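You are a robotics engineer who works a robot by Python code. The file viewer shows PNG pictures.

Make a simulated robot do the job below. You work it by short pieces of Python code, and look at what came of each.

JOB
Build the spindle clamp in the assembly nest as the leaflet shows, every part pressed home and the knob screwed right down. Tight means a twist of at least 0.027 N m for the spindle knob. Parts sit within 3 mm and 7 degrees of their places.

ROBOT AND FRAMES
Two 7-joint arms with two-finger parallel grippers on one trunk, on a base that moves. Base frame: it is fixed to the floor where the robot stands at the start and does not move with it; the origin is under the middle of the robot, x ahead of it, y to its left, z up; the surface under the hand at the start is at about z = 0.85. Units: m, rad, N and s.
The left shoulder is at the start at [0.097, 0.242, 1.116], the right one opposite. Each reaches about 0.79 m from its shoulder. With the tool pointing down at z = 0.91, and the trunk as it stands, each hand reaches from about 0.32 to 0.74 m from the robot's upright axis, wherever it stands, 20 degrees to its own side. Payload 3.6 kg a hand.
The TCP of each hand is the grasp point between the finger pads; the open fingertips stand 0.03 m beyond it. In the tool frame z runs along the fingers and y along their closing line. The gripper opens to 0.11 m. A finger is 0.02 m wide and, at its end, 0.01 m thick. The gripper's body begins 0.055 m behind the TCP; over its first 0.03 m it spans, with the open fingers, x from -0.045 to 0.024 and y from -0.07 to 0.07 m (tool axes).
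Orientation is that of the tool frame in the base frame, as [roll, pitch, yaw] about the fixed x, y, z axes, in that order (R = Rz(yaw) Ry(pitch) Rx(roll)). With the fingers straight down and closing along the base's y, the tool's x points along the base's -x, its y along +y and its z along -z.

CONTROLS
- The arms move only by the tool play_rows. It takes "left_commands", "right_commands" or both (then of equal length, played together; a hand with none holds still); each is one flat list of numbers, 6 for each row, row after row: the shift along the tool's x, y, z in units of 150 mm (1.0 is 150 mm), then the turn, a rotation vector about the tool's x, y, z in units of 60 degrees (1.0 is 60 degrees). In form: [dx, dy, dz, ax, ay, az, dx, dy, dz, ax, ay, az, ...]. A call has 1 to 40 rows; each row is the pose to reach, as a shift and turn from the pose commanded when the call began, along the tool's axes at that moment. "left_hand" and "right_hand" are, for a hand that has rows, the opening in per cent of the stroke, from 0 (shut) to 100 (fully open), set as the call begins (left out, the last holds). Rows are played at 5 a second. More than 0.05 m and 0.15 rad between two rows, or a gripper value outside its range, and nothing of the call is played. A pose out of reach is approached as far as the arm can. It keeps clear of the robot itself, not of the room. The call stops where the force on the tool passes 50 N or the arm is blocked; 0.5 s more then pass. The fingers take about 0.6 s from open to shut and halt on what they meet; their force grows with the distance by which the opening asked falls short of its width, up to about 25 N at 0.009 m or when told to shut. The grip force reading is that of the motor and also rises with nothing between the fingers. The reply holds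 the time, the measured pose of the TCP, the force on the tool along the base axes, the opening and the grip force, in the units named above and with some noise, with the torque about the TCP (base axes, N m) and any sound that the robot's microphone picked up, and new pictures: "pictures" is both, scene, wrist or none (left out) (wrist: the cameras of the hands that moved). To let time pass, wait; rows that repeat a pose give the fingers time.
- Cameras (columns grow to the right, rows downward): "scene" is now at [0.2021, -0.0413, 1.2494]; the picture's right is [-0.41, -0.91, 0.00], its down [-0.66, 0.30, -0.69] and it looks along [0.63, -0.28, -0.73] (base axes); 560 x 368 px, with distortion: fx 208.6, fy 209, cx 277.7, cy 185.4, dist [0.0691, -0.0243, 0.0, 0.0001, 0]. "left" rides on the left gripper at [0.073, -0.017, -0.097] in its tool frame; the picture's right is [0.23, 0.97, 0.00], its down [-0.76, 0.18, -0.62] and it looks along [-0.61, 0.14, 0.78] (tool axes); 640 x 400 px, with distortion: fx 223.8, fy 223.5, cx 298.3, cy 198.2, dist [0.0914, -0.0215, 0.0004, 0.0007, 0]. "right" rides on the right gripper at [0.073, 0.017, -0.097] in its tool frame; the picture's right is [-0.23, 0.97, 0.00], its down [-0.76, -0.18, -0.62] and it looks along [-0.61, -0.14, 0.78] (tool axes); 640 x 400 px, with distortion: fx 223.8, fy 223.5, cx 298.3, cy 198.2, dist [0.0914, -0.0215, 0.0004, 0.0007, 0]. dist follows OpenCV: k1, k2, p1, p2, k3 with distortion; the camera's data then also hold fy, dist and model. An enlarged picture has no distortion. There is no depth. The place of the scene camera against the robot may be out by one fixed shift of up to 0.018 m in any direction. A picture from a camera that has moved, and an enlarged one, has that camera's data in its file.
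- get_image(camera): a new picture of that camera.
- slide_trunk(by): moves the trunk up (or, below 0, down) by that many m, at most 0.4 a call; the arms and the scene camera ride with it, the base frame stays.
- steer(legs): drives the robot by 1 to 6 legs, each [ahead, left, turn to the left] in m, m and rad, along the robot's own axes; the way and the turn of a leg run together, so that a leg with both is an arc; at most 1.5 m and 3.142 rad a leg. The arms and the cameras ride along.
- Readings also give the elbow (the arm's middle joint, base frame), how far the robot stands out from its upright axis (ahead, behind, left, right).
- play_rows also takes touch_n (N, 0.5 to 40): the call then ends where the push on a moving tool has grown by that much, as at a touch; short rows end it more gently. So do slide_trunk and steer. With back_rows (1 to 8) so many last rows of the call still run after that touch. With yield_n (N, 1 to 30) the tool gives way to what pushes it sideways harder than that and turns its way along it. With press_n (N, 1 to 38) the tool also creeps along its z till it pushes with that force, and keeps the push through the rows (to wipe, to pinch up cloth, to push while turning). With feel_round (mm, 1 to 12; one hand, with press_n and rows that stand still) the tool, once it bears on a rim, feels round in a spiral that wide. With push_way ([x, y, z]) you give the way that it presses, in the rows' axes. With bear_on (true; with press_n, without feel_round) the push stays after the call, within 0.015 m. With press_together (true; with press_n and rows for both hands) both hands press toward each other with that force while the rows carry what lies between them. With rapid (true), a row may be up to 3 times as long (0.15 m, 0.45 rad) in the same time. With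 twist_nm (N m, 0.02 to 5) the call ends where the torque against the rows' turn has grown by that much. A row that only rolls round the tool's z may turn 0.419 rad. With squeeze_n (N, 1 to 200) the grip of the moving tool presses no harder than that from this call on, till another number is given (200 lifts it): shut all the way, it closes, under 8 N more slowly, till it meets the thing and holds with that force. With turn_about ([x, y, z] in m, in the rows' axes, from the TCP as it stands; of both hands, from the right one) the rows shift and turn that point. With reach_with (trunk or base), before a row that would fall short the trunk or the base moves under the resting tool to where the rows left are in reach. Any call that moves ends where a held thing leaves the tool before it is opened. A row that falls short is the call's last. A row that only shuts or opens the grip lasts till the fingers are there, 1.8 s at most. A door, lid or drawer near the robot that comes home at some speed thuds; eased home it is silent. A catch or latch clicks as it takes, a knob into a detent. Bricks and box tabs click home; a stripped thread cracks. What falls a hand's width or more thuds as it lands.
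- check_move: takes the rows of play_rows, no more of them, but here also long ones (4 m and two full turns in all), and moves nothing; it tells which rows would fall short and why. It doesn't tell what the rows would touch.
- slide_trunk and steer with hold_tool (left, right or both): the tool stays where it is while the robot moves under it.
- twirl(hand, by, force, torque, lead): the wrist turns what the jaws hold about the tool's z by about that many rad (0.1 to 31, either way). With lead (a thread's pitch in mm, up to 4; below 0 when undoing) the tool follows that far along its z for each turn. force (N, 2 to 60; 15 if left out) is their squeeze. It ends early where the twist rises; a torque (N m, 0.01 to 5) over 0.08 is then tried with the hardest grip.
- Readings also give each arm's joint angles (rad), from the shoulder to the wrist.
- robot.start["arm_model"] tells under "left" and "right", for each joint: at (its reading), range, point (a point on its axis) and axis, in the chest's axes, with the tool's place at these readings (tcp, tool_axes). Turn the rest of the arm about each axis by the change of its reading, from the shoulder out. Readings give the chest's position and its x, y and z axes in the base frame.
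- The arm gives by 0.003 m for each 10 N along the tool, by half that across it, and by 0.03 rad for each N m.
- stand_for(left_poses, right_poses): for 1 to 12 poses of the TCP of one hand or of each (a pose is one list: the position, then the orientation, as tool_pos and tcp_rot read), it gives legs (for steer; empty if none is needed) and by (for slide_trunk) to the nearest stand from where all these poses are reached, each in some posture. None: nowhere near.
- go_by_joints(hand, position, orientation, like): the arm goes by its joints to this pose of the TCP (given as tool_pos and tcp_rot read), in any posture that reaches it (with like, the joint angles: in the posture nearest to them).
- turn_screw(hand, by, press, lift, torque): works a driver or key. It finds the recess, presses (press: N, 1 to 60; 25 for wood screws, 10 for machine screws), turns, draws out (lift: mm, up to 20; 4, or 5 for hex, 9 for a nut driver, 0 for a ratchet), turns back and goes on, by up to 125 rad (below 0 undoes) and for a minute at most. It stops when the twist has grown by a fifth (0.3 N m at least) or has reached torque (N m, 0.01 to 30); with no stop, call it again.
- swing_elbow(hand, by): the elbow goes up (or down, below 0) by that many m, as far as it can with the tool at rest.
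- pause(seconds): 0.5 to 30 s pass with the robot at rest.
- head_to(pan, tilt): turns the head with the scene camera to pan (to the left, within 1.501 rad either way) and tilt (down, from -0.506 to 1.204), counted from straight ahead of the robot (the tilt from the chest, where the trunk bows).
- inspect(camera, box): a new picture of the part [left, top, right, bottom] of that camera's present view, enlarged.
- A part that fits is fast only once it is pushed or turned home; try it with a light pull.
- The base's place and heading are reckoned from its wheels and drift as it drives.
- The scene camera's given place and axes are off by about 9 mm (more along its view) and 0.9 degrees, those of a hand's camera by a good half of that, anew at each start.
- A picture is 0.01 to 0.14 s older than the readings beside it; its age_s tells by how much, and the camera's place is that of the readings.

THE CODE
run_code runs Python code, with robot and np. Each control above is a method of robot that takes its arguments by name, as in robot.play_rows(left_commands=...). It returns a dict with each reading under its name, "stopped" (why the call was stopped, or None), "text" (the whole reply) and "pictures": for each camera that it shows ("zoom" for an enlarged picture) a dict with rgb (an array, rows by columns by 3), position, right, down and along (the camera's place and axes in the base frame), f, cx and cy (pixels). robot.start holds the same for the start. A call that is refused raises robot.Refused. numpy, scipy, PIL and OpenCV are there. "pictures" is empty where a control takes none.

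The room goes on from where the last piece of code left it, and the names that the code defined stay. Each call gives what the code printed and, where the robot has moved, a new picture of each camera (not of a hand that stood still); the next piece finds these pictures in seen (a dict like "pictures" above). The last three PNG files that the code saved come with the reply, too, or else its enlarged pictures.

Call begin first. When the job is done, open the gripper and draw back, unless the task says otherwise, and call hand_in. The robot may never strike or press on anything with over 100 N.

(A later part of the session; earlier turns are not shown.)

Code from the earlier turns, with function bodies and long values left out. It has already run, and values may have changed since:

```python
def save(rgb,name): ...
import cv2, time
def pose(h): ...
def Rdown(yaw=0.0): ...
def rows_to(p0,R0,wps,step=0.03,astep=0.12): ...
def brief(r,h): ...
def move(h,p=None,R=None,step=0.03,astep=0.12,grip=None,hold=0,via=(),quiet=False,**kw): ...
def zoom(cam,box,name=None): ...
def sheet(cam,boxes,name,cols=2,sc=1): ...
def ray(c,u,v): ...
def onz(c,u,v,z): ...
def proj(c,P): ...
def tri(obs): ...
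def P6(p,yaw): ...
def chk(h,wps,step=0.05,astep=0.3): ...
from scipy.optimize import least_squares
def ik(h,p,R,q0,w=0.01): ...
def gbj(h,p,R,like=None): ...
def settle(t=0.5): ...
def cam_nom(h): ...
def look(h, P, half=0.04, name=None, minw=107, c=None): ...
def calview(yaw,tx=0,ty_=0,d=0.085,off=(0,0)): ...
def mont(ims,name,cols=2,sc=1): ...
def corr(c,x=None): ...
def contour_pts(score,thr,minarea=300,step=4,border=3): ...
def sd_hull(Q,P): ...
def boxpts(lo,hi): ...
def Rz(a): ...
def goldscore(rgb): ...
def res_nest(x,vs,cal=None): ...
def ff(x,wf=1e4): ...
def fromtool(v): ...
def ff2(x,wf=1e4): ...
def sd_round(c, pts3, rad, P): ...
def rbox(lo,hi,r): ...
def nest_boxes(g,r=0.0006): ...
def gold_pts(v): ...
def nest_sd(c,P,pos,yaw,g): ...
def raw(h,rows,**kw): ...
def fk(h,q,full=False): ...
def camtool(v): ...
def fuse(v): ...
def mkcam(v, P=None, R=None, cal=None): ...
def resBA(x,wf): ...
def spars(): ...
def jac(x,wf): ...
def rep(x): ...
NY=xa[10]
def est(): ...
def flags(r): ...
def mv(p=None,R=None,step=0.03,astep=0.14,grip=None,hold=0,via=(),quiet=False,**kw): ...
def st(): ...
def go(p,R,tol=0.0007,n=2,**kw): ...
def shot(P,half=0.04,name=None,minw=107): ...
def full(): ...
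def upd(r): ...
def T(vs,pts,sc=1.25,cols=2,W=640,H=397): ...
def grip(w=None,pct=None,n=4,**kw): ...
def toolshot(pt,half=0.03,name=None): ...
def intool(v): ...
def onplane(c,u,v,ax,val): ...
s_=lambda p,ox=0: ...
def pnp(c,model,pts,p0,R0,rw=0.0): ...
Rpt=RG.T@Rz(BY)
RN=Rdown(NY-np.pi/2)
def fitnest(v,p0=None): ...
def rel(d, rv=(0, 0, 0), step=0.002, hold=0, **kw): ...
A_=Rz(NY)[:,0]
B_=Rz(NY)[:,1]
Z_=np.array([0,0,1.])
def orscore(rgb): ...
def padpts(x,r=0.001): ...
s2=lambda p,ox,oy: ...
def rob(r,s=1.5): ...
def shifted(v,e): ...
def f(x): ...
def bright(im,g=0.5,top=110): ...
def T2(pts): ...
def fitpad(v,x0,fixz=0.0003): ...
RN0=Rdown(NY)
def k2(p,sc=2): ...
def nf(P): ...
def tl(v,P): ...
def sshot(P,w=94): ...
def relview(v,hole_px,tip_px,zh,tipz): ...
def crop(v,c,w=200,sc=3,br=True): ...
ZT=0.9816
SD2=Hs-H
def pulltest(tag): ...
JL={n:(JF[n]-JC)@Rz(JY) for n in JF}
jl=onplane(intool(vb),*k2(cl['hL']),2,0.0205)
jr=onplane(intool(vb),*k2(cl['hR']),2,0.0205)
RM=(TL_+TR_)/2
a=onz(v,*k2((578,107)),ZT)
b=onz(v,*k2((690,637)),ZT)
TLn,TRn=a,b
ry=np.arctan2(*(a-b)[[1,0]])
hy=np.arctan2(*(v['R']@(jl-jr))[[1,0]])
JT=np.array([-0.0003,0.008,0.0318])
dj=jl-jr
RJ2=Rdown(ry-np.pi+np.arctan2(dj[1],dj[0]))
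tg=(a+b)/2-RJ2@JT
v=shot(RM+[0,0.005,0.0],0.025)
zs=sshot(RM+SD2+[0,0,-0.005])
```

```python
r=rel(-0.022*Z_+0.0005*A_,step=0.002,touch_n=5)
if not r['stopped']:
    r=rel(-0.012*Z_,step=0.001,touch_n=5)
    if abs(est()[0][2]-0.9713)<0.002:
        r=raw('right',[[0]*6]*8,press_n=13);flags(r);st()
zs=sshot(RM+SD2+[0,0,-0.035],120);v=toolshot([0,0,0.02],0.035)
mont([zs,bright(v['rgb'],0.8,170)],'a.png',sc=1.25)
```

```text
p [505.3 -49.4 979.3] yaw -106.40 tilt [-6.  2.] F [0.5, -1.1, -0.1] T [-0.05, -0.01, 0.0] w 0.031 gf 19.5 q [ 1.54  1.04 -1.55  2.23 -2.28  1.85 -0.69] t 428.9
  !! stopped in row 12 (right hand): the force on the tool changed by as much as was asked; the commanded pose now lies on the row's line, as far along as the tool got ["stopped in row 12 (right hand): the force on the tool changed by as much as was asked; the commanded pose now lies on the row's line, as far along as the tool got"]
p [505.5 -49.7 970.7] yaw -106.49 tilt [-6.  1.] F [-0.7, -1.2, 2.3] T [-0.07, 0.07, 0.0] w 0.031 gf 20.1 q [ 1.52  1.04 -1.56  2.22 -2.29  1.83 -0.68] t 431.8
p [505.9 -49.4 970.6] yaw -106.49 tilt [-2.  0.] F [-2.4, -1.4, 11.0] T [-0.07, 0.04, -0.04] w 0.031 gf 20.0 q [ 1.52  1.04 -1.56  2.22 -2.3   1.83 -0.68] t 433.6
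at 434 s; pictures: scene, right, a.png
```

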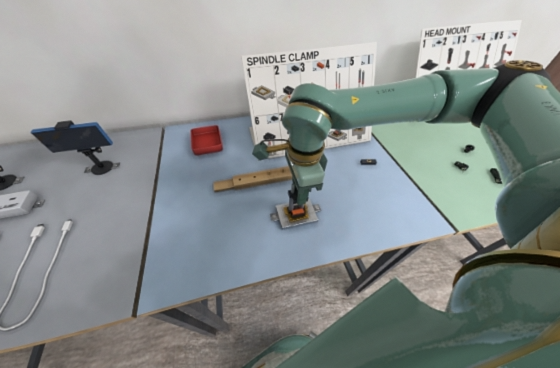

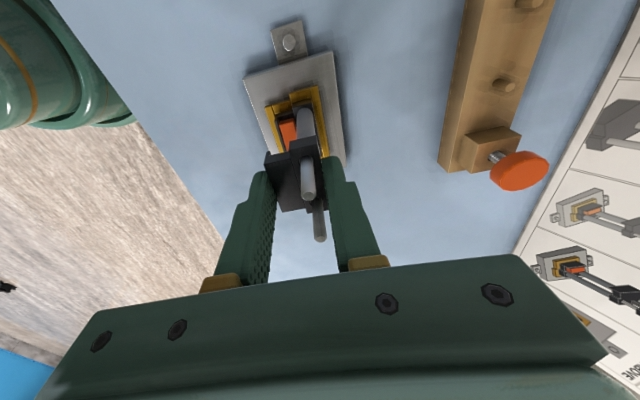

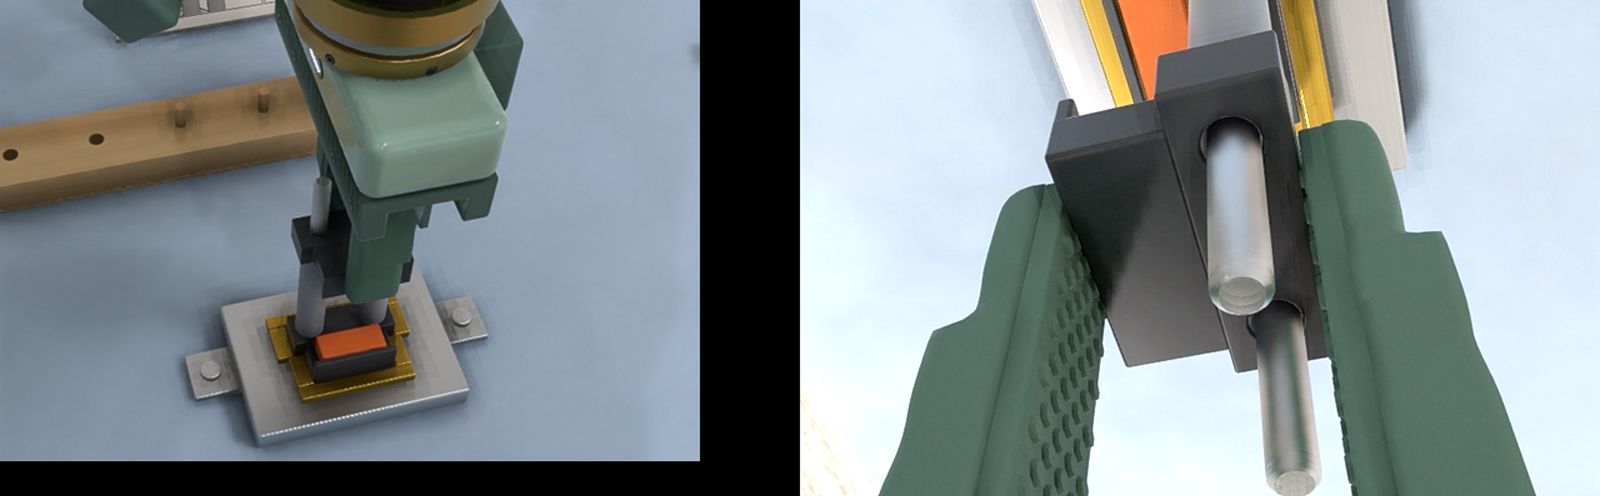

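```python
r=raw('right',[[0]*6]*6,press_n=15);flags(r);st()
rel([0,0,0.004],step=0.002)
grip(0.05)
rel([0,0,0.055],step=0.012);r=settle();flags(r)
JM=RM.copy();JM[2]=0.9505
ja=shot(JM-0.008*A_,0.03);zs=sshot(RM+SD2+[0,0,-0.045],120)
mont([bright(ja['rgb'],0.8,170),zs],'a.png',sc=1.25)
```

```text
p [505.9 -49.5 970.2] yaw -106.54 tilt [-1.  1.] F [-2.0, -2.6, 16.6] T [-0.14, -0.01, -0.01] w 0.031 gf 19.8 q [ 1.52  1.04 -1.56  2.22 -2.3   1.83 -0.68] t 435.0
p [505.4 -49.3 970.4] yaw -106.50 tilt [-4.  1.] F [-1.7, -1.5, 5.0] T [-0.07, 0.03, -0.01] w 0.031 gf 20.3 q [ 1.52  1.04 -1.56  2.22 -2.3   1.83 -0.68] t 435.6
p [506.5 -49.8 970.1] yaw -106.44 tilt [-7.  2.] F [-0.4, 0.2, -0.2] T [-0.02, -0.02, 0.0] w 0.0502 gf 0.0 q [ 1.52  1.04 -1.56  2.22 -2.29  1.83 -0.68] t 437.2
p [ 505.1  -48.4 1023.3] yaw -106.36 tilt [-5.  3.] F [0.4, -0.7, 0.1] T [0.01, 0.0, 0.03] w 0.0502 gf 0.0 q [ 1.64  1.05 -1.51  2.24 -2.21  1.96 -0.73] t 438.6
at 439 s; pictures: scene, right, a.png
```

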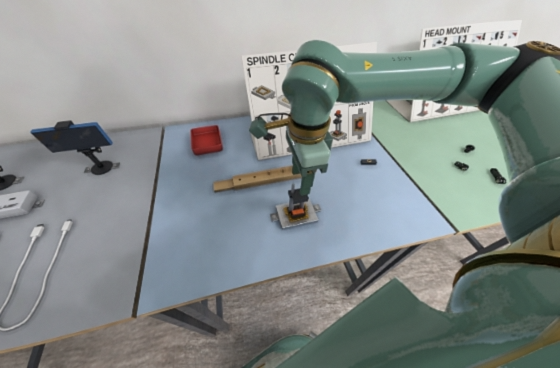

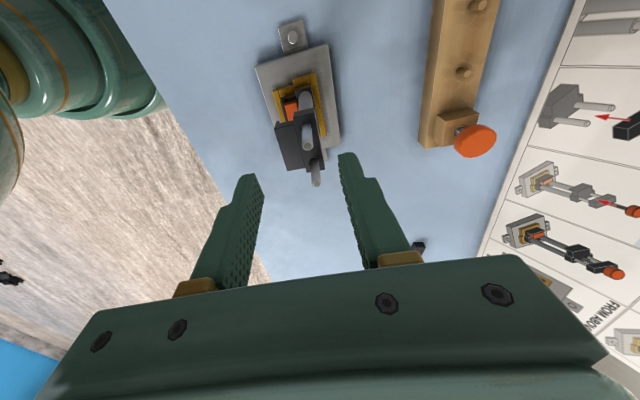

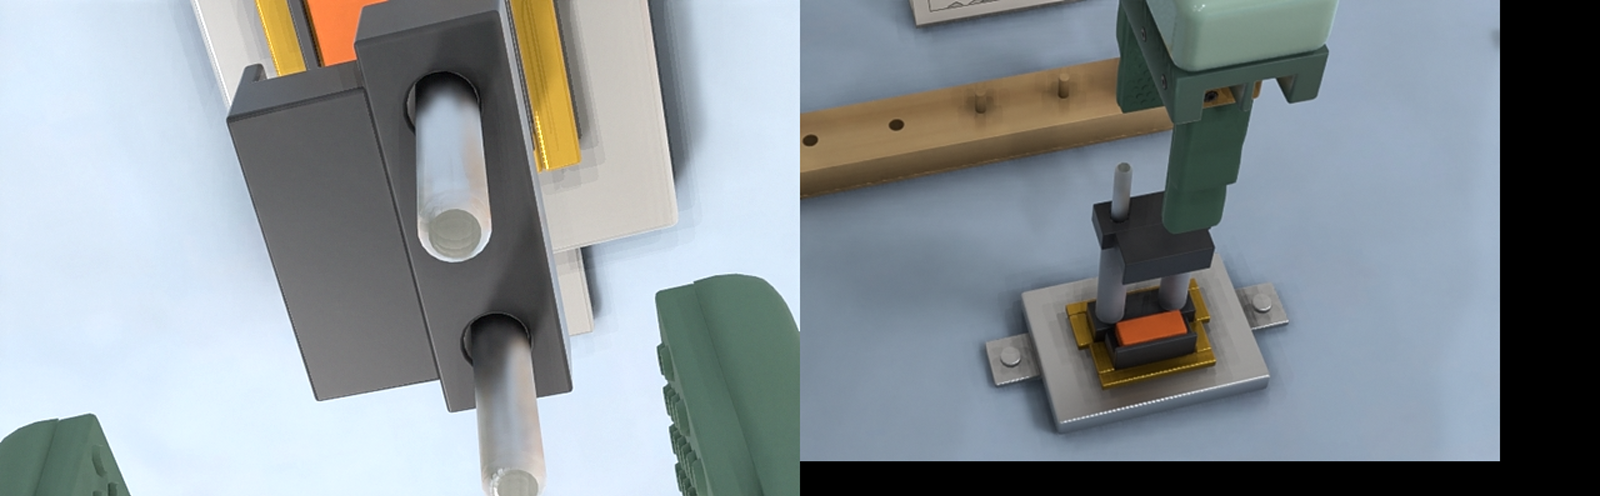

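```python
cl={'backL':(501,11),'frontL':(355,45),'backR':(573,390),'frontR':(449,411),'lipL':(227,121),'lipR':(317,402),'lipbot':(246,66)}
pj,Rj,rv_,e=pnp(ja,[JL[n] for n in cl],[s_(cl[n]) for n in cl],JM,Rz(NY));print(nf(pj),np.degrees(rv_@Rz(NY)),e)
BR=np.array([0.567,-0.372,0.862])
mv(BR+[0,0,0.075],Rdown(-2.0),via=[([0.53,-0.20,1.03],RN)]);settle();brv=[shot(BR,0.032)]
save(brv[0]['rgb'],'a.png')
```

```text
[ 8.98  1.16 87.92] [ 0.6702 -3.5626 -0.7385] 0.6143120873720417
p [ 567.  -373.5  937.7] yaw -114.56 tilt [5. 6.] F [0.9, 0.1, 0.2] T [0.02, 0.0, 0.01] w 0.0502 gf 0.0 q [ 1.47  1.35 -1.57  1.36 -2.05  1.61 -1.61] t 442.3
at 443 s; pictures: scene, right, a.png
```

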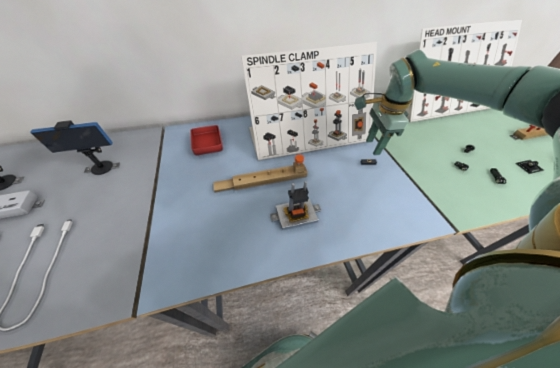

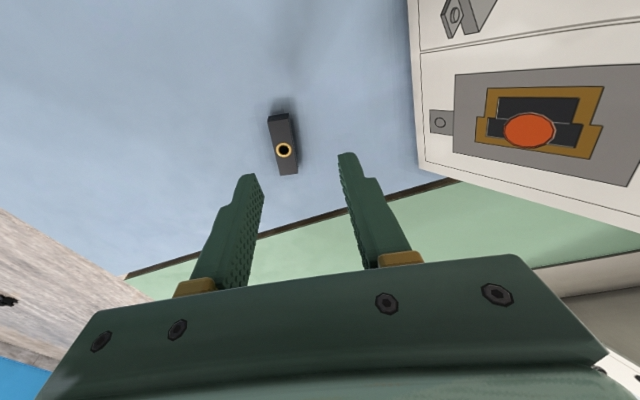

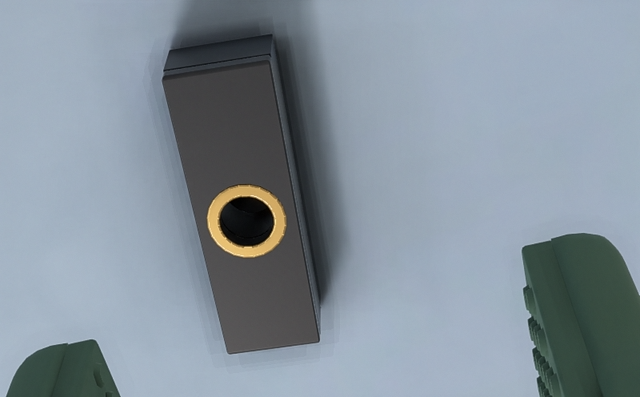

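```python
BR=onz(brv[0],247,220,0.864);print(BR)
mv(BR+[-0.02,0.015,0.07],Rdown(-0.75));settle();brv.append(shot(BR,0.032))
mv(BR+[-0.02,0,0.07],Rdown(-3.0),via=[(BR+[-0.03,0,0.08],Rdown(-2))]);settle();brv.append(shot(BR,0.032))
mont([bright(v['rgb'],0.8,190) for v in brv],'a.png',sc=1.25)
```

```text
[ 0.5561 -0.3673  0.864 ]
p [ 536.6 -352.5  932.6] yaw -42.96 tilt [-1. -6.] F [-0.1, 0.4, 0.1] T [-0.02, 0.01, -0.01] w 0.0502 gf 0.1 q [ 1.46  1.44 -1.59  1.56 -2.07  1.58 -2.74] t 445.1
chest moved [-1.5 -0.1  4.1]
p [ 536.2 -367.5  933.7] yaw -171.92 tilt [-1.  5.] F [0.5, -0.4, -0.4] T [-0.01, 0.0, 0.02] w 0.0502 gf 0.0 q [ 1.32  1.44 -1.44  1.5  -2.06  1.58 -0.55] t 449.3
at 450 s; pictures: scene, right, a.png
```

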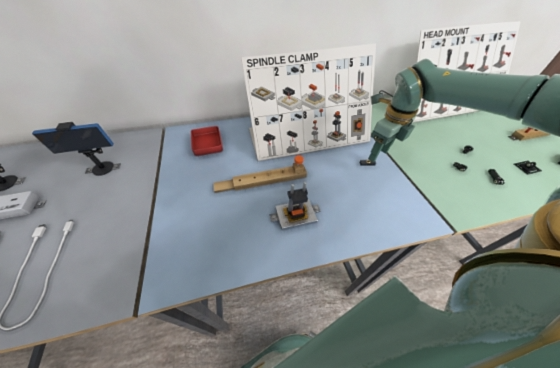

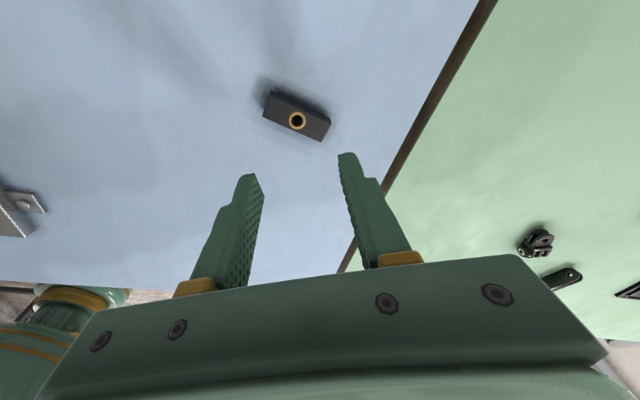

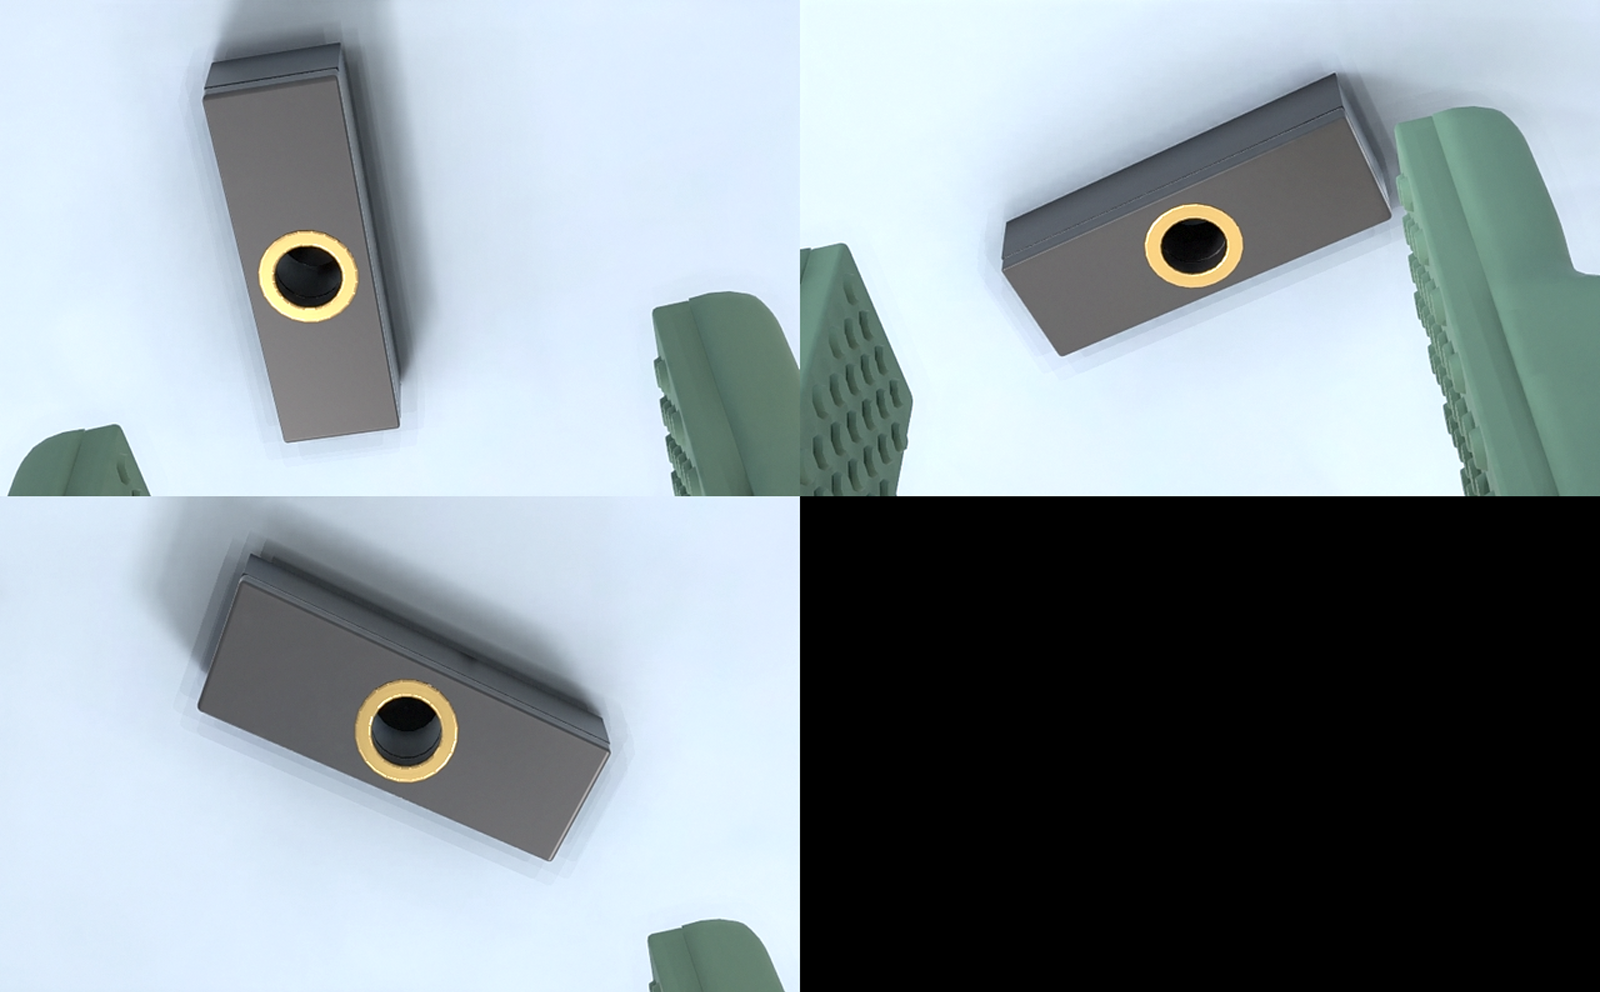

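```python
F={'ring':[(308,276),(1194,246),(406,731)],'backL':[(336,76),(1390,217),(241,581)],'frontL':[(203,98),(1344,117),(198,710)],'backR':[(398,428),(1062,357),(610,752)],'frontR':[(285,443),(1002,267),(551,862)],'botFL':[(212,63),(1336,73),None],'botBL':[(340,43),None,(250,554)]}
KF={}
for n,p in F.items(): KF[n],e=T(brv,p);print(n,(KF[n]*1e3).round(1),e)
d=KF['backL']-KF['backR']+KF['frontL']-KF['frontR'];KY=np.arctan2(d[1],d[0])-np.pi/2;KC=(KF['backL']+KF['backR']+KF['frontL']+KF['frontR'])/4;print(np.degrees(KY),KC)
KL={n:(KF[n]-KC)@Rz(KY) for n in KF}
for n in KL:print(n,(KL[n]*1e3).round(1))
RK_=Rdown(KY-np.pi/2)
go([KC[0],KC[1],0.915],RK_,grip=100*0.036/0.11)
go([KC[0],KC[1],0.8835],RK_,step=0.006,touch_n=3)
v=toolshot([0,0,0.025],0.035,'a.png')
```

```text
ring [ 555.9 -368.2  862.5] [0.6, 0.5, 0.7]
backL [ 574.5 -351.1  862. ] [0.6, 0.6, 0.7]
frontL [ 560.7 -343.4  862.2] [0.5, 0.4, 0.6]
backR [ 551.  -392.8  862.4] [0.6, 0.4, 0.7]
frontR [ 537.  -385.2  861.8] [0.5, 0.2, 0.6]
botFL [ 560.5 -343.1  851.4] [0.3, 0.3]
botBL [ 574.7 -350.9  850.2] [0.5, 0.5]
-29.43068822796964 [ 0.5558 -0.3682  0.8621]
ring [0.1 0.  0.4]
backL [ 7.9 24.  -0.1]
frontL [-7.9 23.9  0.1]
backR [  7.9 -23.8   0.3]
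frontR [ -7.9 -24.1  -0.3]
botFL [ -8.2  24.1 -10.8]
botBL [  7.9  24.3 -11.9]
p [ 556.2 -367.3  915. ] yaw -119.47 tilt [3. 1.] F [-0.3, -1.0, -0.5] T [-0.01, -0.01, 0.02] w 0.036 gf 0.0 q [ 1.31  1.36 -1.46  1.4  -2.05  1.54 -1.47] t 454.1
p [ 555.8 -368.3  883.7] yaw -119.40 tilt [3. 0.] F [0.0, 0.3, 0.8] T [0.02, -0.01, 0.0] w 0.036 gf 0.2 q [ 1.24  1.33 -1.47  1.35 -2.02  1.44 -1.45] t 456.4
at 456 s; pictures: scene, right, a.png
```

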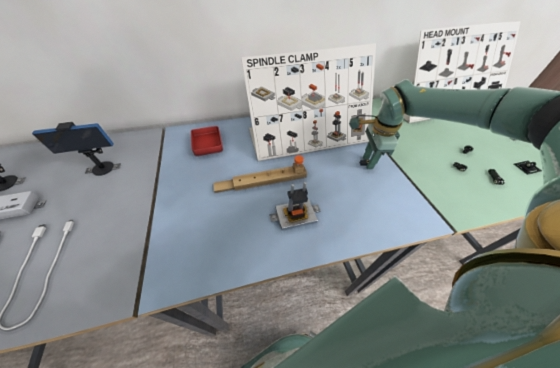

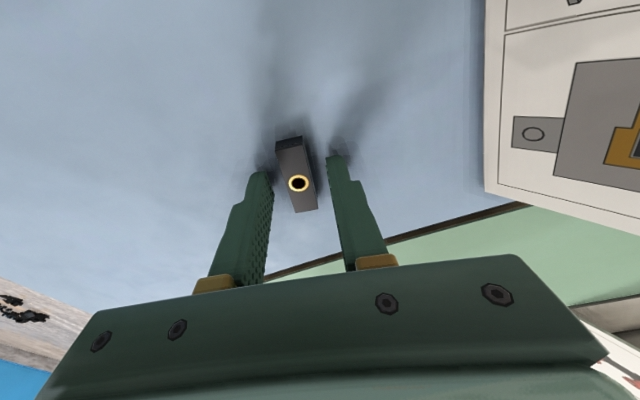

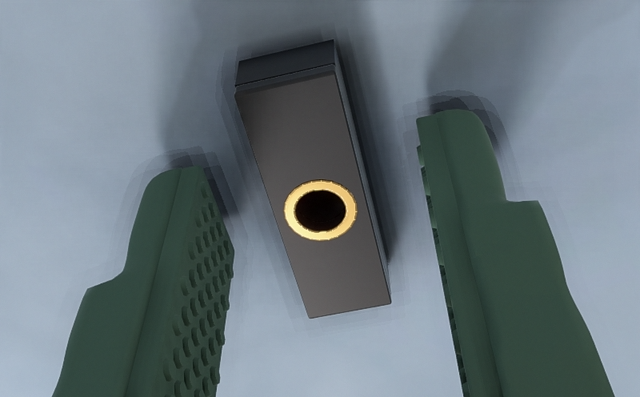

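```python
grip(0.022);grip(0.0,squeeze_n=200,n=6)
rel([0,0,0.05],step=0.008);settle()
vb=toolshot([0,0,0.025],0.03)
tg=(TLn+TRn)/2+[0,0,0.0337]
RB=Rdown(ry-np.pi)
mv(tg+[0,0,0.035]-0.03*B_,RB,via=[([0.54,-0.30,1.05],RK_)])
go(tg+[0,0,0.035]-0.03*B_,RB)
v=shot(RM+[0,0.003,0],0.027)
mont([bright(vb['rgb'],0.8,170),v],'a.png',cols=1,sc=2)
```

```text
p [ 555.6 -368.2  883.7] yaw -119.41 tilt [3. 1.] F [-0.4, 0.0, 0.2] T [0.02, 0.0, -0.01] w 0.0217 gf 0.0 q [ 1.24  1.33 -1.47  1.35 -2.02  1.44 -1.45] t 457.7
p [ 555.9 -368.6  883.5] yaw -119.44 tilt [2. 1.] F [-0.2, 0.3, 0.6] T [0.02, 0.0, 0.0] w 0.0158 gf 24.7 q [ 1.24  1.32 -1.47  1.35 -2.02  1.44 -1.45] t 459.3
p [ 555.8 -369.1  934. ] yaw -119.46 tilt [2. 1.] F [0.4, 0.1, 0.5] T [0.0, 0.02, -0.03] w 0.0158 gf 25.7 q [ 1.34  1.38 -1.44  1.42 -2.08  1.61 -1.5 ] t 461.1
chest moved [-0.7  0.6  3. ]
p [ 506.9  -81.8 1050.3] yaw -106.35 tilt [-3.  3.] F [-0.1, -0.1, 0.7] T [0.04, -0.04, -0.01] w 0.0158 gf 25.0 q [ 1.56  1.13 -1.34  2.22 -2.26  2.09 -0.92] t 464.7
p [ 503.9  -80.9 1050.5] yaw -106.08 tilt [-2. -4.] F [-0.8, 0.0, 0.7] T [0.0, 0.0, -0.01] w 0.0158 gf 25.1 q [ 1.56  1.13 -1.34  2.23 -2.26  2.09 -0.92] t 468.1
at 468 s; pictures: scene, right, a.png
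```

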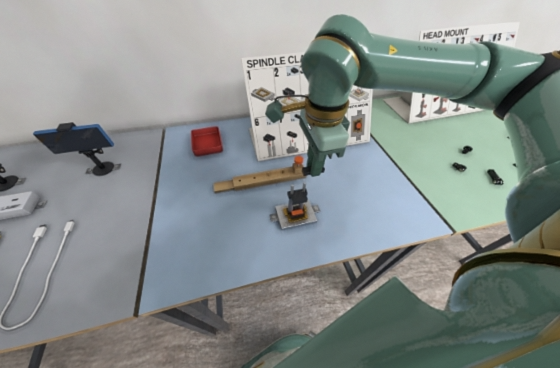

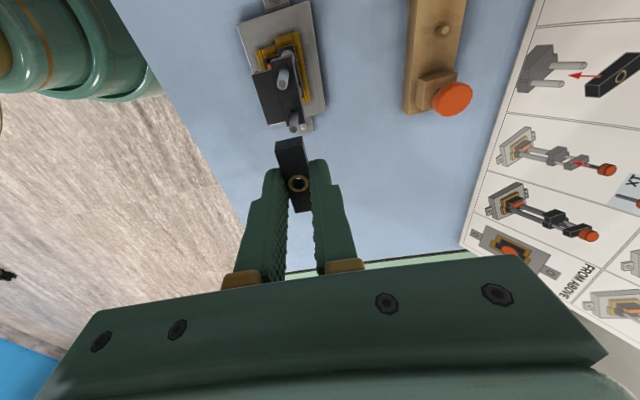

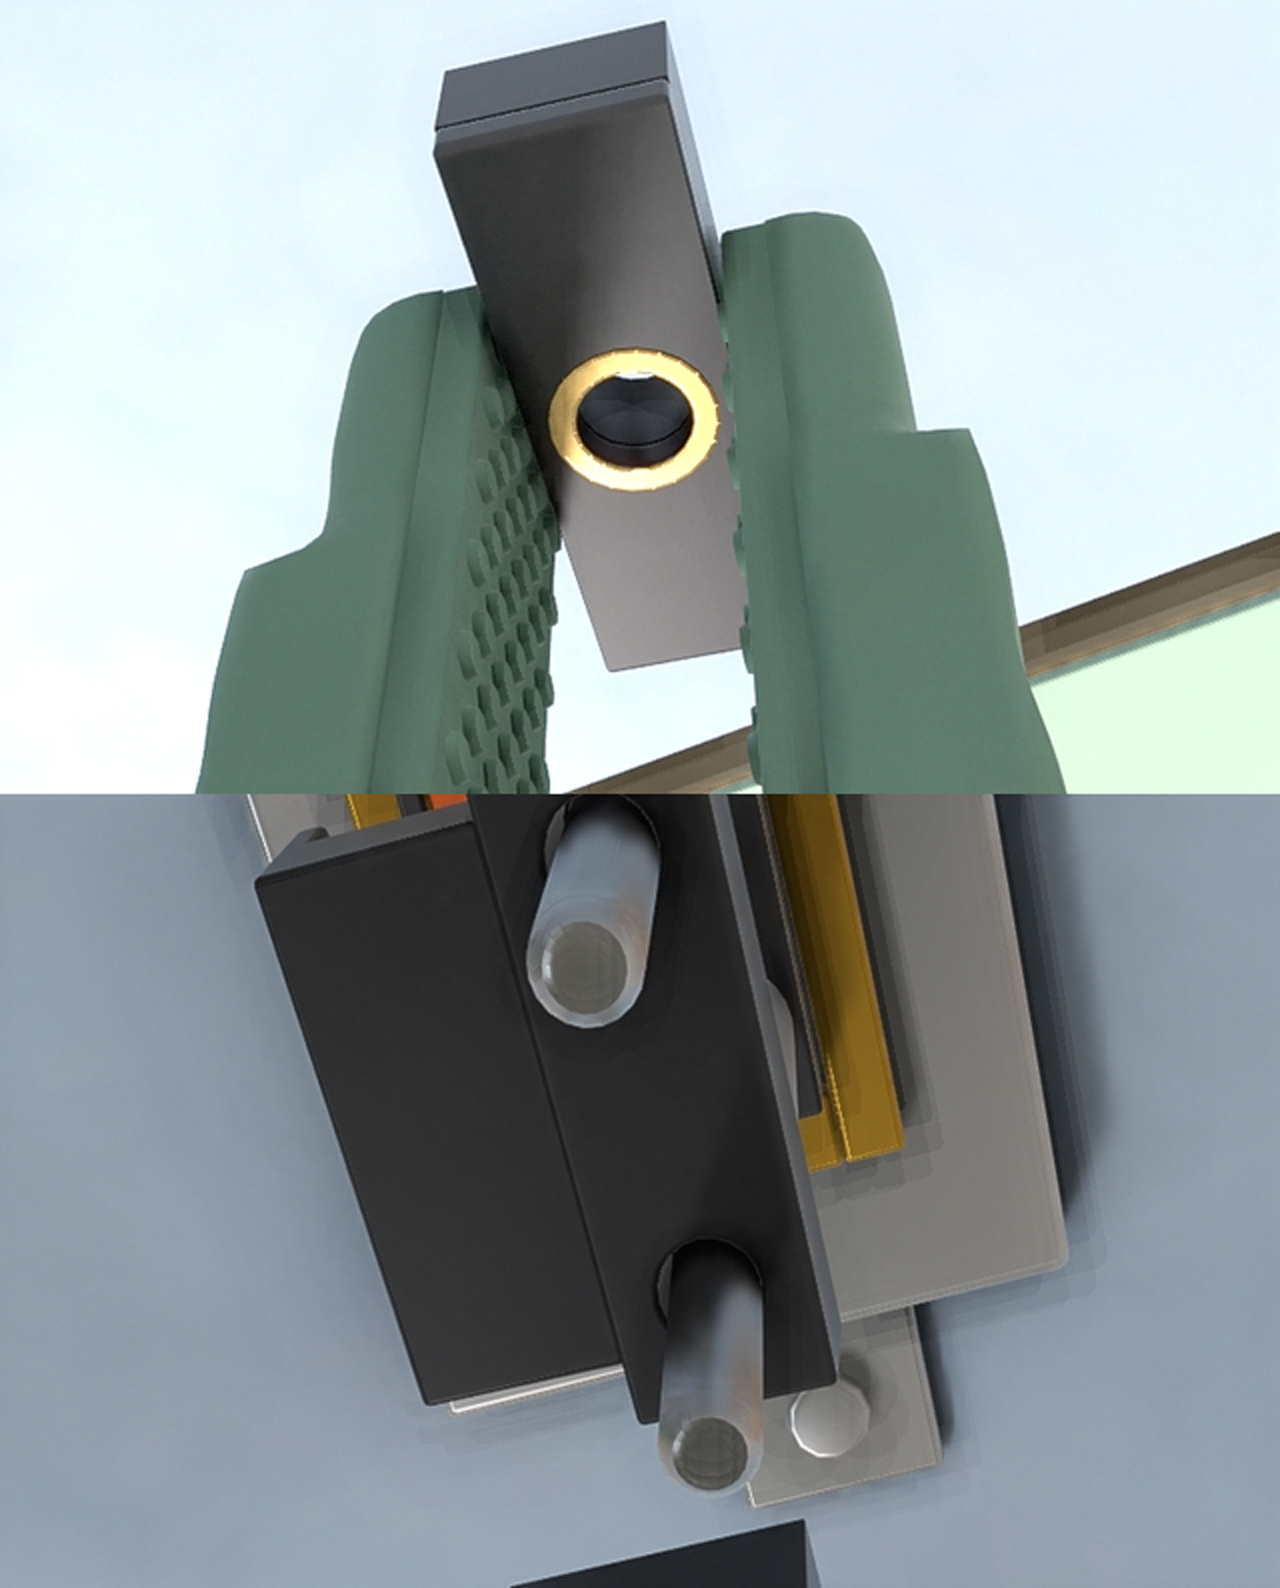

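```python
KL={'ring':[0,0,0.0004],'backL':[0.0079,0.024,0],'frontL':[-0.0079,0.024,0],'frontR':[-0.0079,-0.024,0],'botFL':[-0.008,0.0241,-0.012],'botBL':[0.008,0.0241,-0.012]}
cl={'ring':(635,420),'backL':(668,98),'frontL':(433,153),'frontR':(610,672),'botFL':(445,72),'botBL':(666,20)}
for rw in(0,600):
    pk,Rk,rv_,e=pnp(intool(vb),[KL[n] for n in cl],[k2(cl[n]) for n in cl],[0,0.0,0.021],Rpt,rw);print(pk*1e3,np.degrees(rv_),e)
print(onplane(intool(vb),*k2(cl['ring']),2,0.0211)*1e3)
a=onz(v,*k2((584,968-794)),ZT);b=onz(v,*k2((710,1454-794)),ZT);print(nf(a),nf(b))
jref=onz(v,*k2((254,885-794)),0.9495);print(nf(jref))
ry2=np.arctan2(*(a-b)[[1,0]]);print(np.degrees(ry2))
KT=np.array([pk[0],pk[1],pk[2]+0.012])
RB=Rdown((ry+ry2)/2-np.pi+rv_[2])
tg=(a+b)/2-RB@KT
go(tg+[0,0,0.012],RB,step=0.01)
go(tg+[0,0,0.004],RB,step=0.003,touch_n=3,n=0)
v=shot(RM+[0,0.008,-0.003],0.025);zs=sshot(RM+SD2+[0,0,0.005])
c1=crop(v,(320,198),396,2);c2=crop(zs,proj(zs,RM+SD2)[0],198,4)
mont([c1,c2],'a.png');print(tg*1e3)
```

```text
[ 0.5795 -0.0177 21.3278] [ 0.0136  0.3712 -0.1187] 0.35373855762901885
[ 0.4671 -0.0543 21.5226] [-0.0006  0.0166 -0.1472] 0.41643855084873843
[ 0.5908 -0.0643 21.1   ]
[  7.86  16.49 118.54] [  7.58 -13.77 118.54]
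[-16.32  20.69  86.44]
73.86673197414517
p [ 512.3  -52.3 1027.3] yaw -106.05 tilt [2. 4.] F [0.4, 0.1, -0.4] T [0.02, -0.03, -0.01] w 0.0158 gf 25.4 q [ 1.5   1.04 -1.36  2.21 -2.3   2.05 -0.82] t 471.8
p [ 511.4  -51.9 1018.8] yaw -106.06 tilt [1. 3.] F [0.5, -0.1, 0.0] T [-0.02, 0.03, 0.03] w 0.0158 gf 25.1 q [ 1.48  1.04 -1.37  2.21 -2.31  2.03 -0.81] t 473.4
[ 512.2988  -52.2597 1015.1226]
at 473 s; pictures: scene, right, a.png
```

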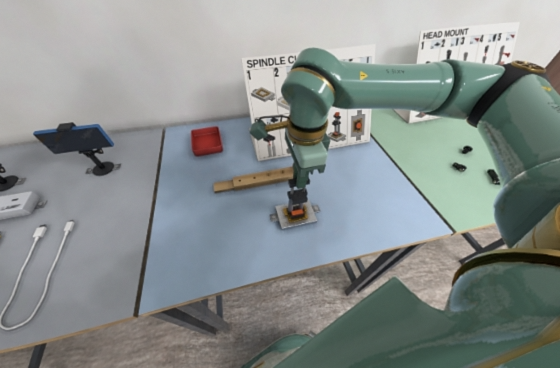

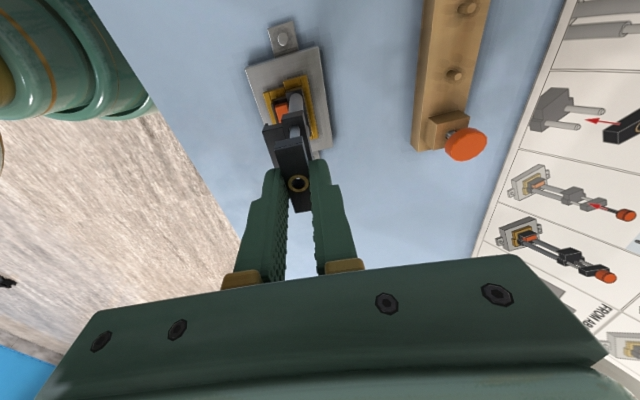

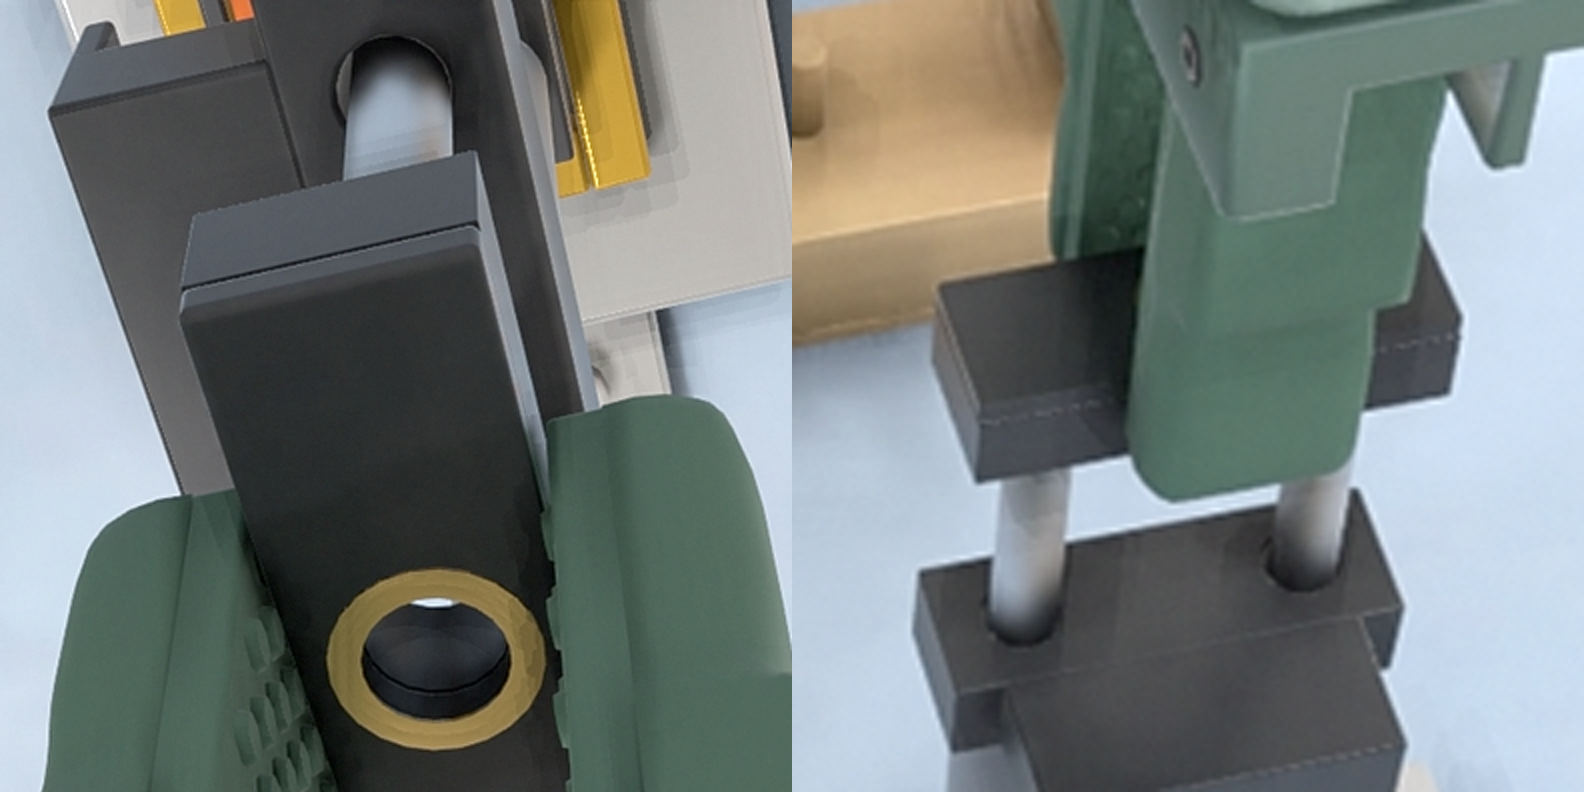

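```python
j2=onz(c1,49,112,0.9495);sh=j2-jref;print('shift',sh*1e3)
cen=v['P']+v['R']@KT;d=(a+b)/2+sh-cen;print('d',d@Rz(NY)*1e3)
hl=v['P']+v['R']@(KT+[0.0152,0,0])
print(proj(c1,[hl,hl-[0,0,0.015],hl-[0,0,0.03]]),proj(c1,[a+sh,a+sh-[0,0,0.011],a+sh-[0,0,0.026]]))
# scene check: PnP of the bar's corners vs rod axes
pts={'backL':(935,286),'frontL':(982,402),'botFL':(976,481),'frontR':(1463,320),'botFR':(1449,391)}
KL['botFR']=[-0.008,-0.0241,-0.012]
topc=v['P']+v['R']@pk
t=least_squares(lambda e:(proj(shifted(c2,np.r_[e,0]),np.array([KL[n] for n in pts])@Rz(ry-np.pi/2).T+topc)-np.array([(p[0]-792,p[1]) for p in pts.values()])).ravel(),np.zeros(2),x_scale=0.001)
cs=shifted(c2,np.r_[t.x,0]);print(t.x,t.fun)
hr=v['P']+v['R']@(KT+[-0.0152,0,0])
print(proj(cs,[hl-[0,0,0.018],hl-[0,0,0.03],hr-[0,0,0.018],hr-[0,0,0.03]])+[792,0])
```

```text
shift [ 0.2406 -0.144   0.    ]
d [ 1.1654 -0.1912 -3.785 ]
[[374.6686 326.4511]
 [378.3007 215.8014]
 [381.4028 121.2996]] [[396.1468 295.8651]
 [397.5719 216.4145]
 [399.2692 121.7874]]
[ 0.0032 -0.0172] [ -9.265  -14.0631 -13.2246   1.7845 -13.8139   6.046   18.749   -4.8406  17.956    7.6927]
[[1023.3574  521.8387]
 [1016.852   596.7898]
 [1329.2628  468.4504]
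 [1316.9322  543.7899]]
at 473 s; pictures: none, as the robot has not moved
```

```python
rel(0.00115*A_-0.0003*B_-0.0015*Z_,step=0.002);settle()
v=shot(RM+[0,0.008,-0.003],0.025);zs=sshot(RM+SD2+[0,0,0.005])
c1=crop(v,(320,198),396,2);c2=crop(zs,proj(zs,RM+SD2)[0],198,4)
hl=v['P']+v['R']@(KT+[0.0152,0,0])
im=c1['rgb'].copy();Q=proj(c1,[hl,hl-[0,0,0.04]]);cv2.line(im,tuple(Q[0].round().astype(int)),tuple(Q[1].round().astype(int)),(255,0,0),1)
mont([im,c2],'a.png');print(proj(c1,[hl,hl-[0,0,0.015],hl-[0,0,0.03]]))
```

```text
p [ 513.3  -52.2 1017.7] yaw -106.16 tilt [2. 3.] F [-0.4, -0.6, -0.1] T [0.01, 0.04, 0.01] w 0.0158 gf 24.7 q [ 1.48  1.04 -1.37  2.2  -2.32  2.02 -0.81] t 473.9
[[390.5361 315.9853]
 [393.9991 205.5645]
 [396.9565 111.2636]]
at 474 s; pictures: scene, a.png
```

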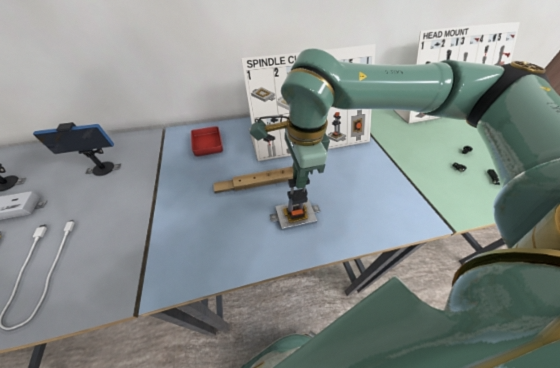

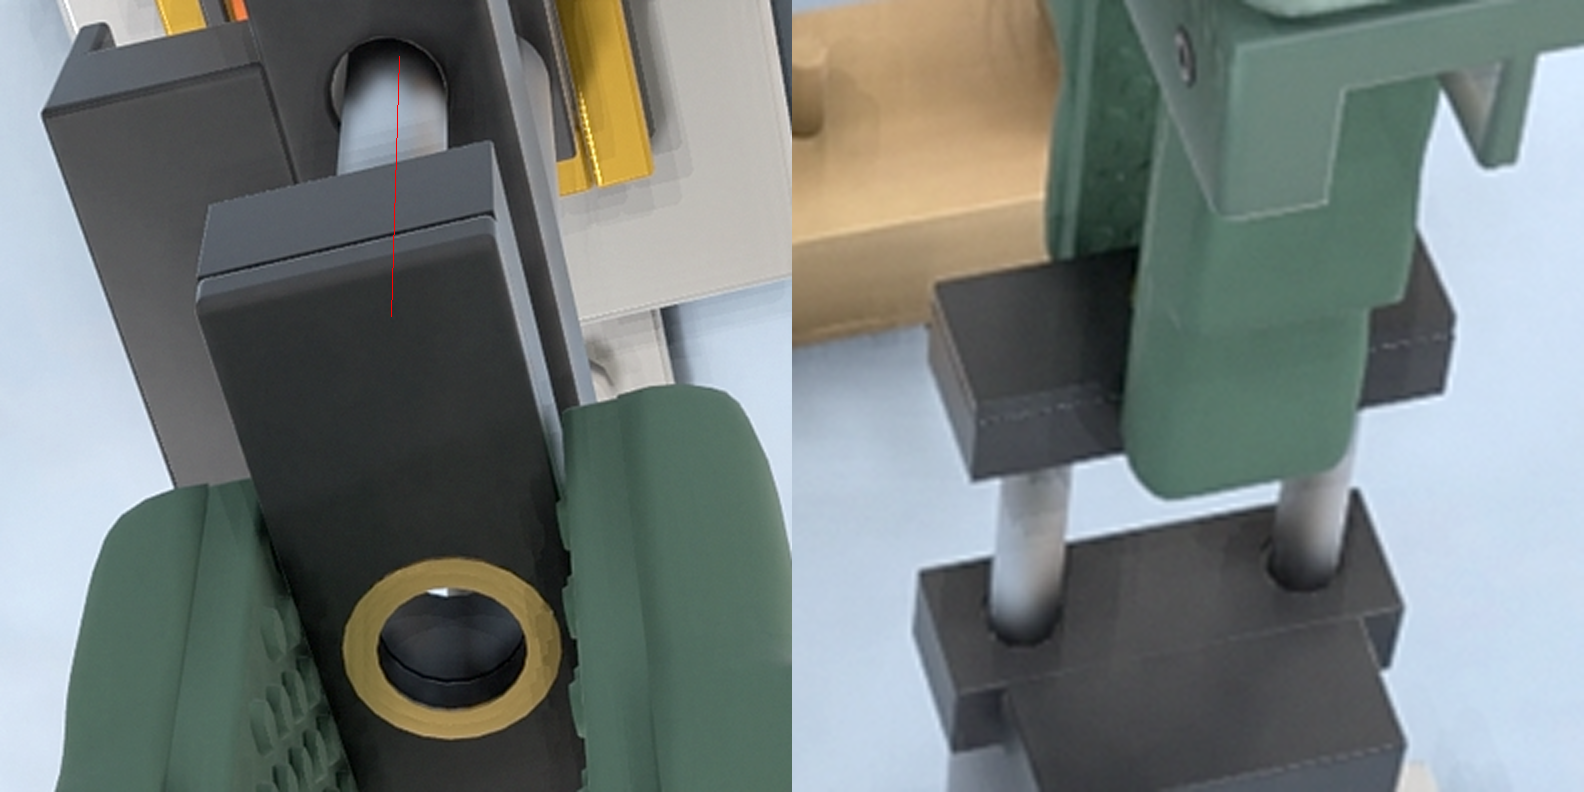

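```python
rel(-0.0001*A_-0.0003*B_-0.001*Z_,step=0.002)
r=rel(-0.016*Z_,step=0.001,touch_n=4);r=settle();flags(r);st()
```

```text
p [ 512.9  -53.  1016.2] yaw -106.10 tilt [0. 3.] F [0.3, -0.2, 0.3] T [-0.04, 0.0, -0.02] w 0.0158 gf 25.4 q [ 1.48  1.04 -1.37  2.2  -2.32  2.02 -0.81] t 475.1
  !! stopped in row 14 (right hand): the force on the tool changed by as much as was asked; the commanded pose now lies on the row's line, as far along as the tool got ['heard: snap', "stopped in row 14 (right hand): the force on the tool changed by as much as was asked; the commanded pose now lies on the row's line, as far along as the tool got"]
p [ 512.9  -52.8 1006.1] yaw -106.13 tilt [1. 3.] F [-0.8, -1.1, 1.0] T [-0.02, 0.01, 0.0] w 0.0158 gf 25.0 q [ 1.45  1.04 -1.38  2.2  -2.33  2.   -0.8 ] t 478.3
p [ 512.9  -52.8 1006.1] yaw -106.13 tilt [1. 3.] F [-1.1, -0.2, 2.2] T [-0.03, 0.03, -0.01] w 0.0158 gf 25.1 q [ 1.45  1.04 -1.38  2.2  -2.33  2.   -0.8 ] t 478.8
at 479 s; pictures: scene, right
```

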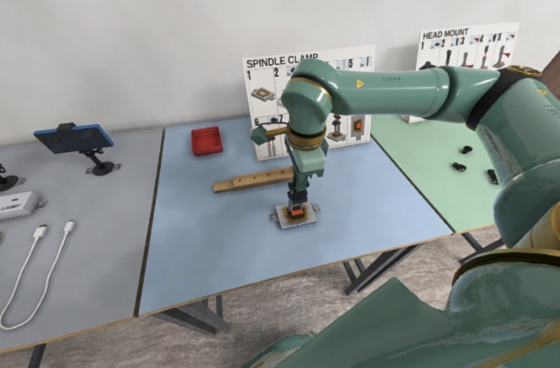

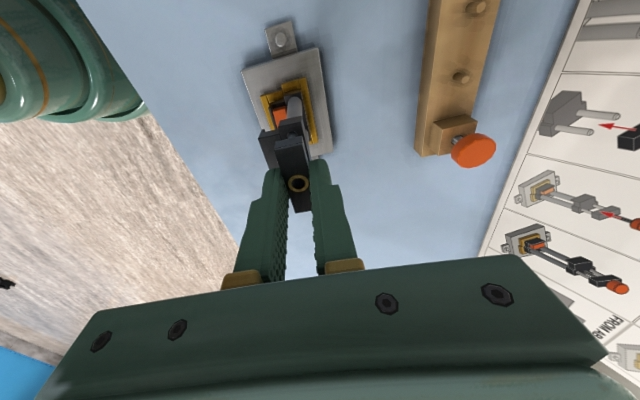

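```python
r=raw('right',[[0]*6]*8,press_n=15);flags(r);st()
r=rel([0,0,0.004],step=0.002,hold=2)
r=rel([0,0,0.002],step=0.001,hold=2)
r=rel(0.003*Z_,step=0.0008,touch_n=3,hold=2)
grip(0.04)
rel([0,0,0.035],step=0.01);r=settle();flags(r)
KB=(a+b)/2;KB[2]=0.9846
ka=shot(KB,0.03)
mv(KB+[0,0,0.055],RN0,grip=100*0.06/0.11,via=[(KB+[0,0,0.06],RN)]);settle();kb=shot(KB,0.03)
mont([bright(ka['rgb'],0.8,190),bright(kb['rgb'],0.8,190)],'a.png',sc=1.25)
```

```text
p [ 513.   -53.5 1005.9] yaw -106.13 tilt [3. 4.] F [0.3, -0.7, 14.8] T [-0.01, 0.12, 0.01] w 0.0158 gf 25.0 q [ 1.45  1.04 -1.38  2.2  -2.33  1.99 -0.8 ] t 480.5
p [ 513.1  -53.6 1006.5] yaw -106.13 tilt [4. 4.] F [-1.1, 1.0, 6.0] T [0.01, 0.03, 0.0] w 0.0158 gf 24.6 q [ 1.45  1.04 -1.38  2.2  -2.33  1.99 -0.8 ] t 481.4
p [ 513.   -52.9 1006.5] yaw -106.13 tilt [-0.  4.] F [-0.7, 0.8, 0.5] T [0.0, 0.05, 0.0] w 0.0158 gf 24.7 q [ 1.45  1.04 -1.38  2.2  -2.33  2.   -0.8 ] t 482.3
  !! stopped in row 4 (right hand): the force on the tool changed by as much as was asked; the commanded pose now lies on the row's line, as far along as the tool got ["stopped in row 4 (right hand): the force on the tool changed by as much as was asked; the commanded pose now lies on the row's line, as far along as the tool got"]
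p [ 512.7  -52.7 1006.6] yaw -106.07 tilt [3. 1.] F [1.4, -1.0, -2.5] T [-0.06, 0.02, 0.01] w 0.0158 gf 25.0 q [ 1.46  1.04 -1.38  2.2  -2.33  2.   -0.8 ] t 483.6
p [ 513.1  -52.8 1007. ] yaw -106.10 tilt [2. 1.] F [0.1, -0.8, 1.0] T [0.01, 0.03, 0.0] w 0.0396 gf 0.0 q [ 1.46  1.04 -1.38  2.2  -2.33  2.   -0.8 ] t 484.7
p [ 511.8  -52.7 1040.9] yaw -106.08 tilt [2. 3.] F [0.1, -0.4, 0.0] T [0.0, 0.04, 0.01] w 0.0396 gf 0.1 q [ 1.54  1.04 -1.35  2.21 -2.28  2.08 -0.83] t 485.9
p [ 512.2  -52.3 1040.3] yaw -15.58 tilt [ 3. -3.] F [-1.1, -0.5, -0.2] T [0.01, -0.02, 0.01] w 0.0597 gf 0.0 q [ 1.73  1.04 -1.58  2.21 -2.17  1.93 -2.33] t 489.3
at 490 s; pictures: scene, right, a.png
```

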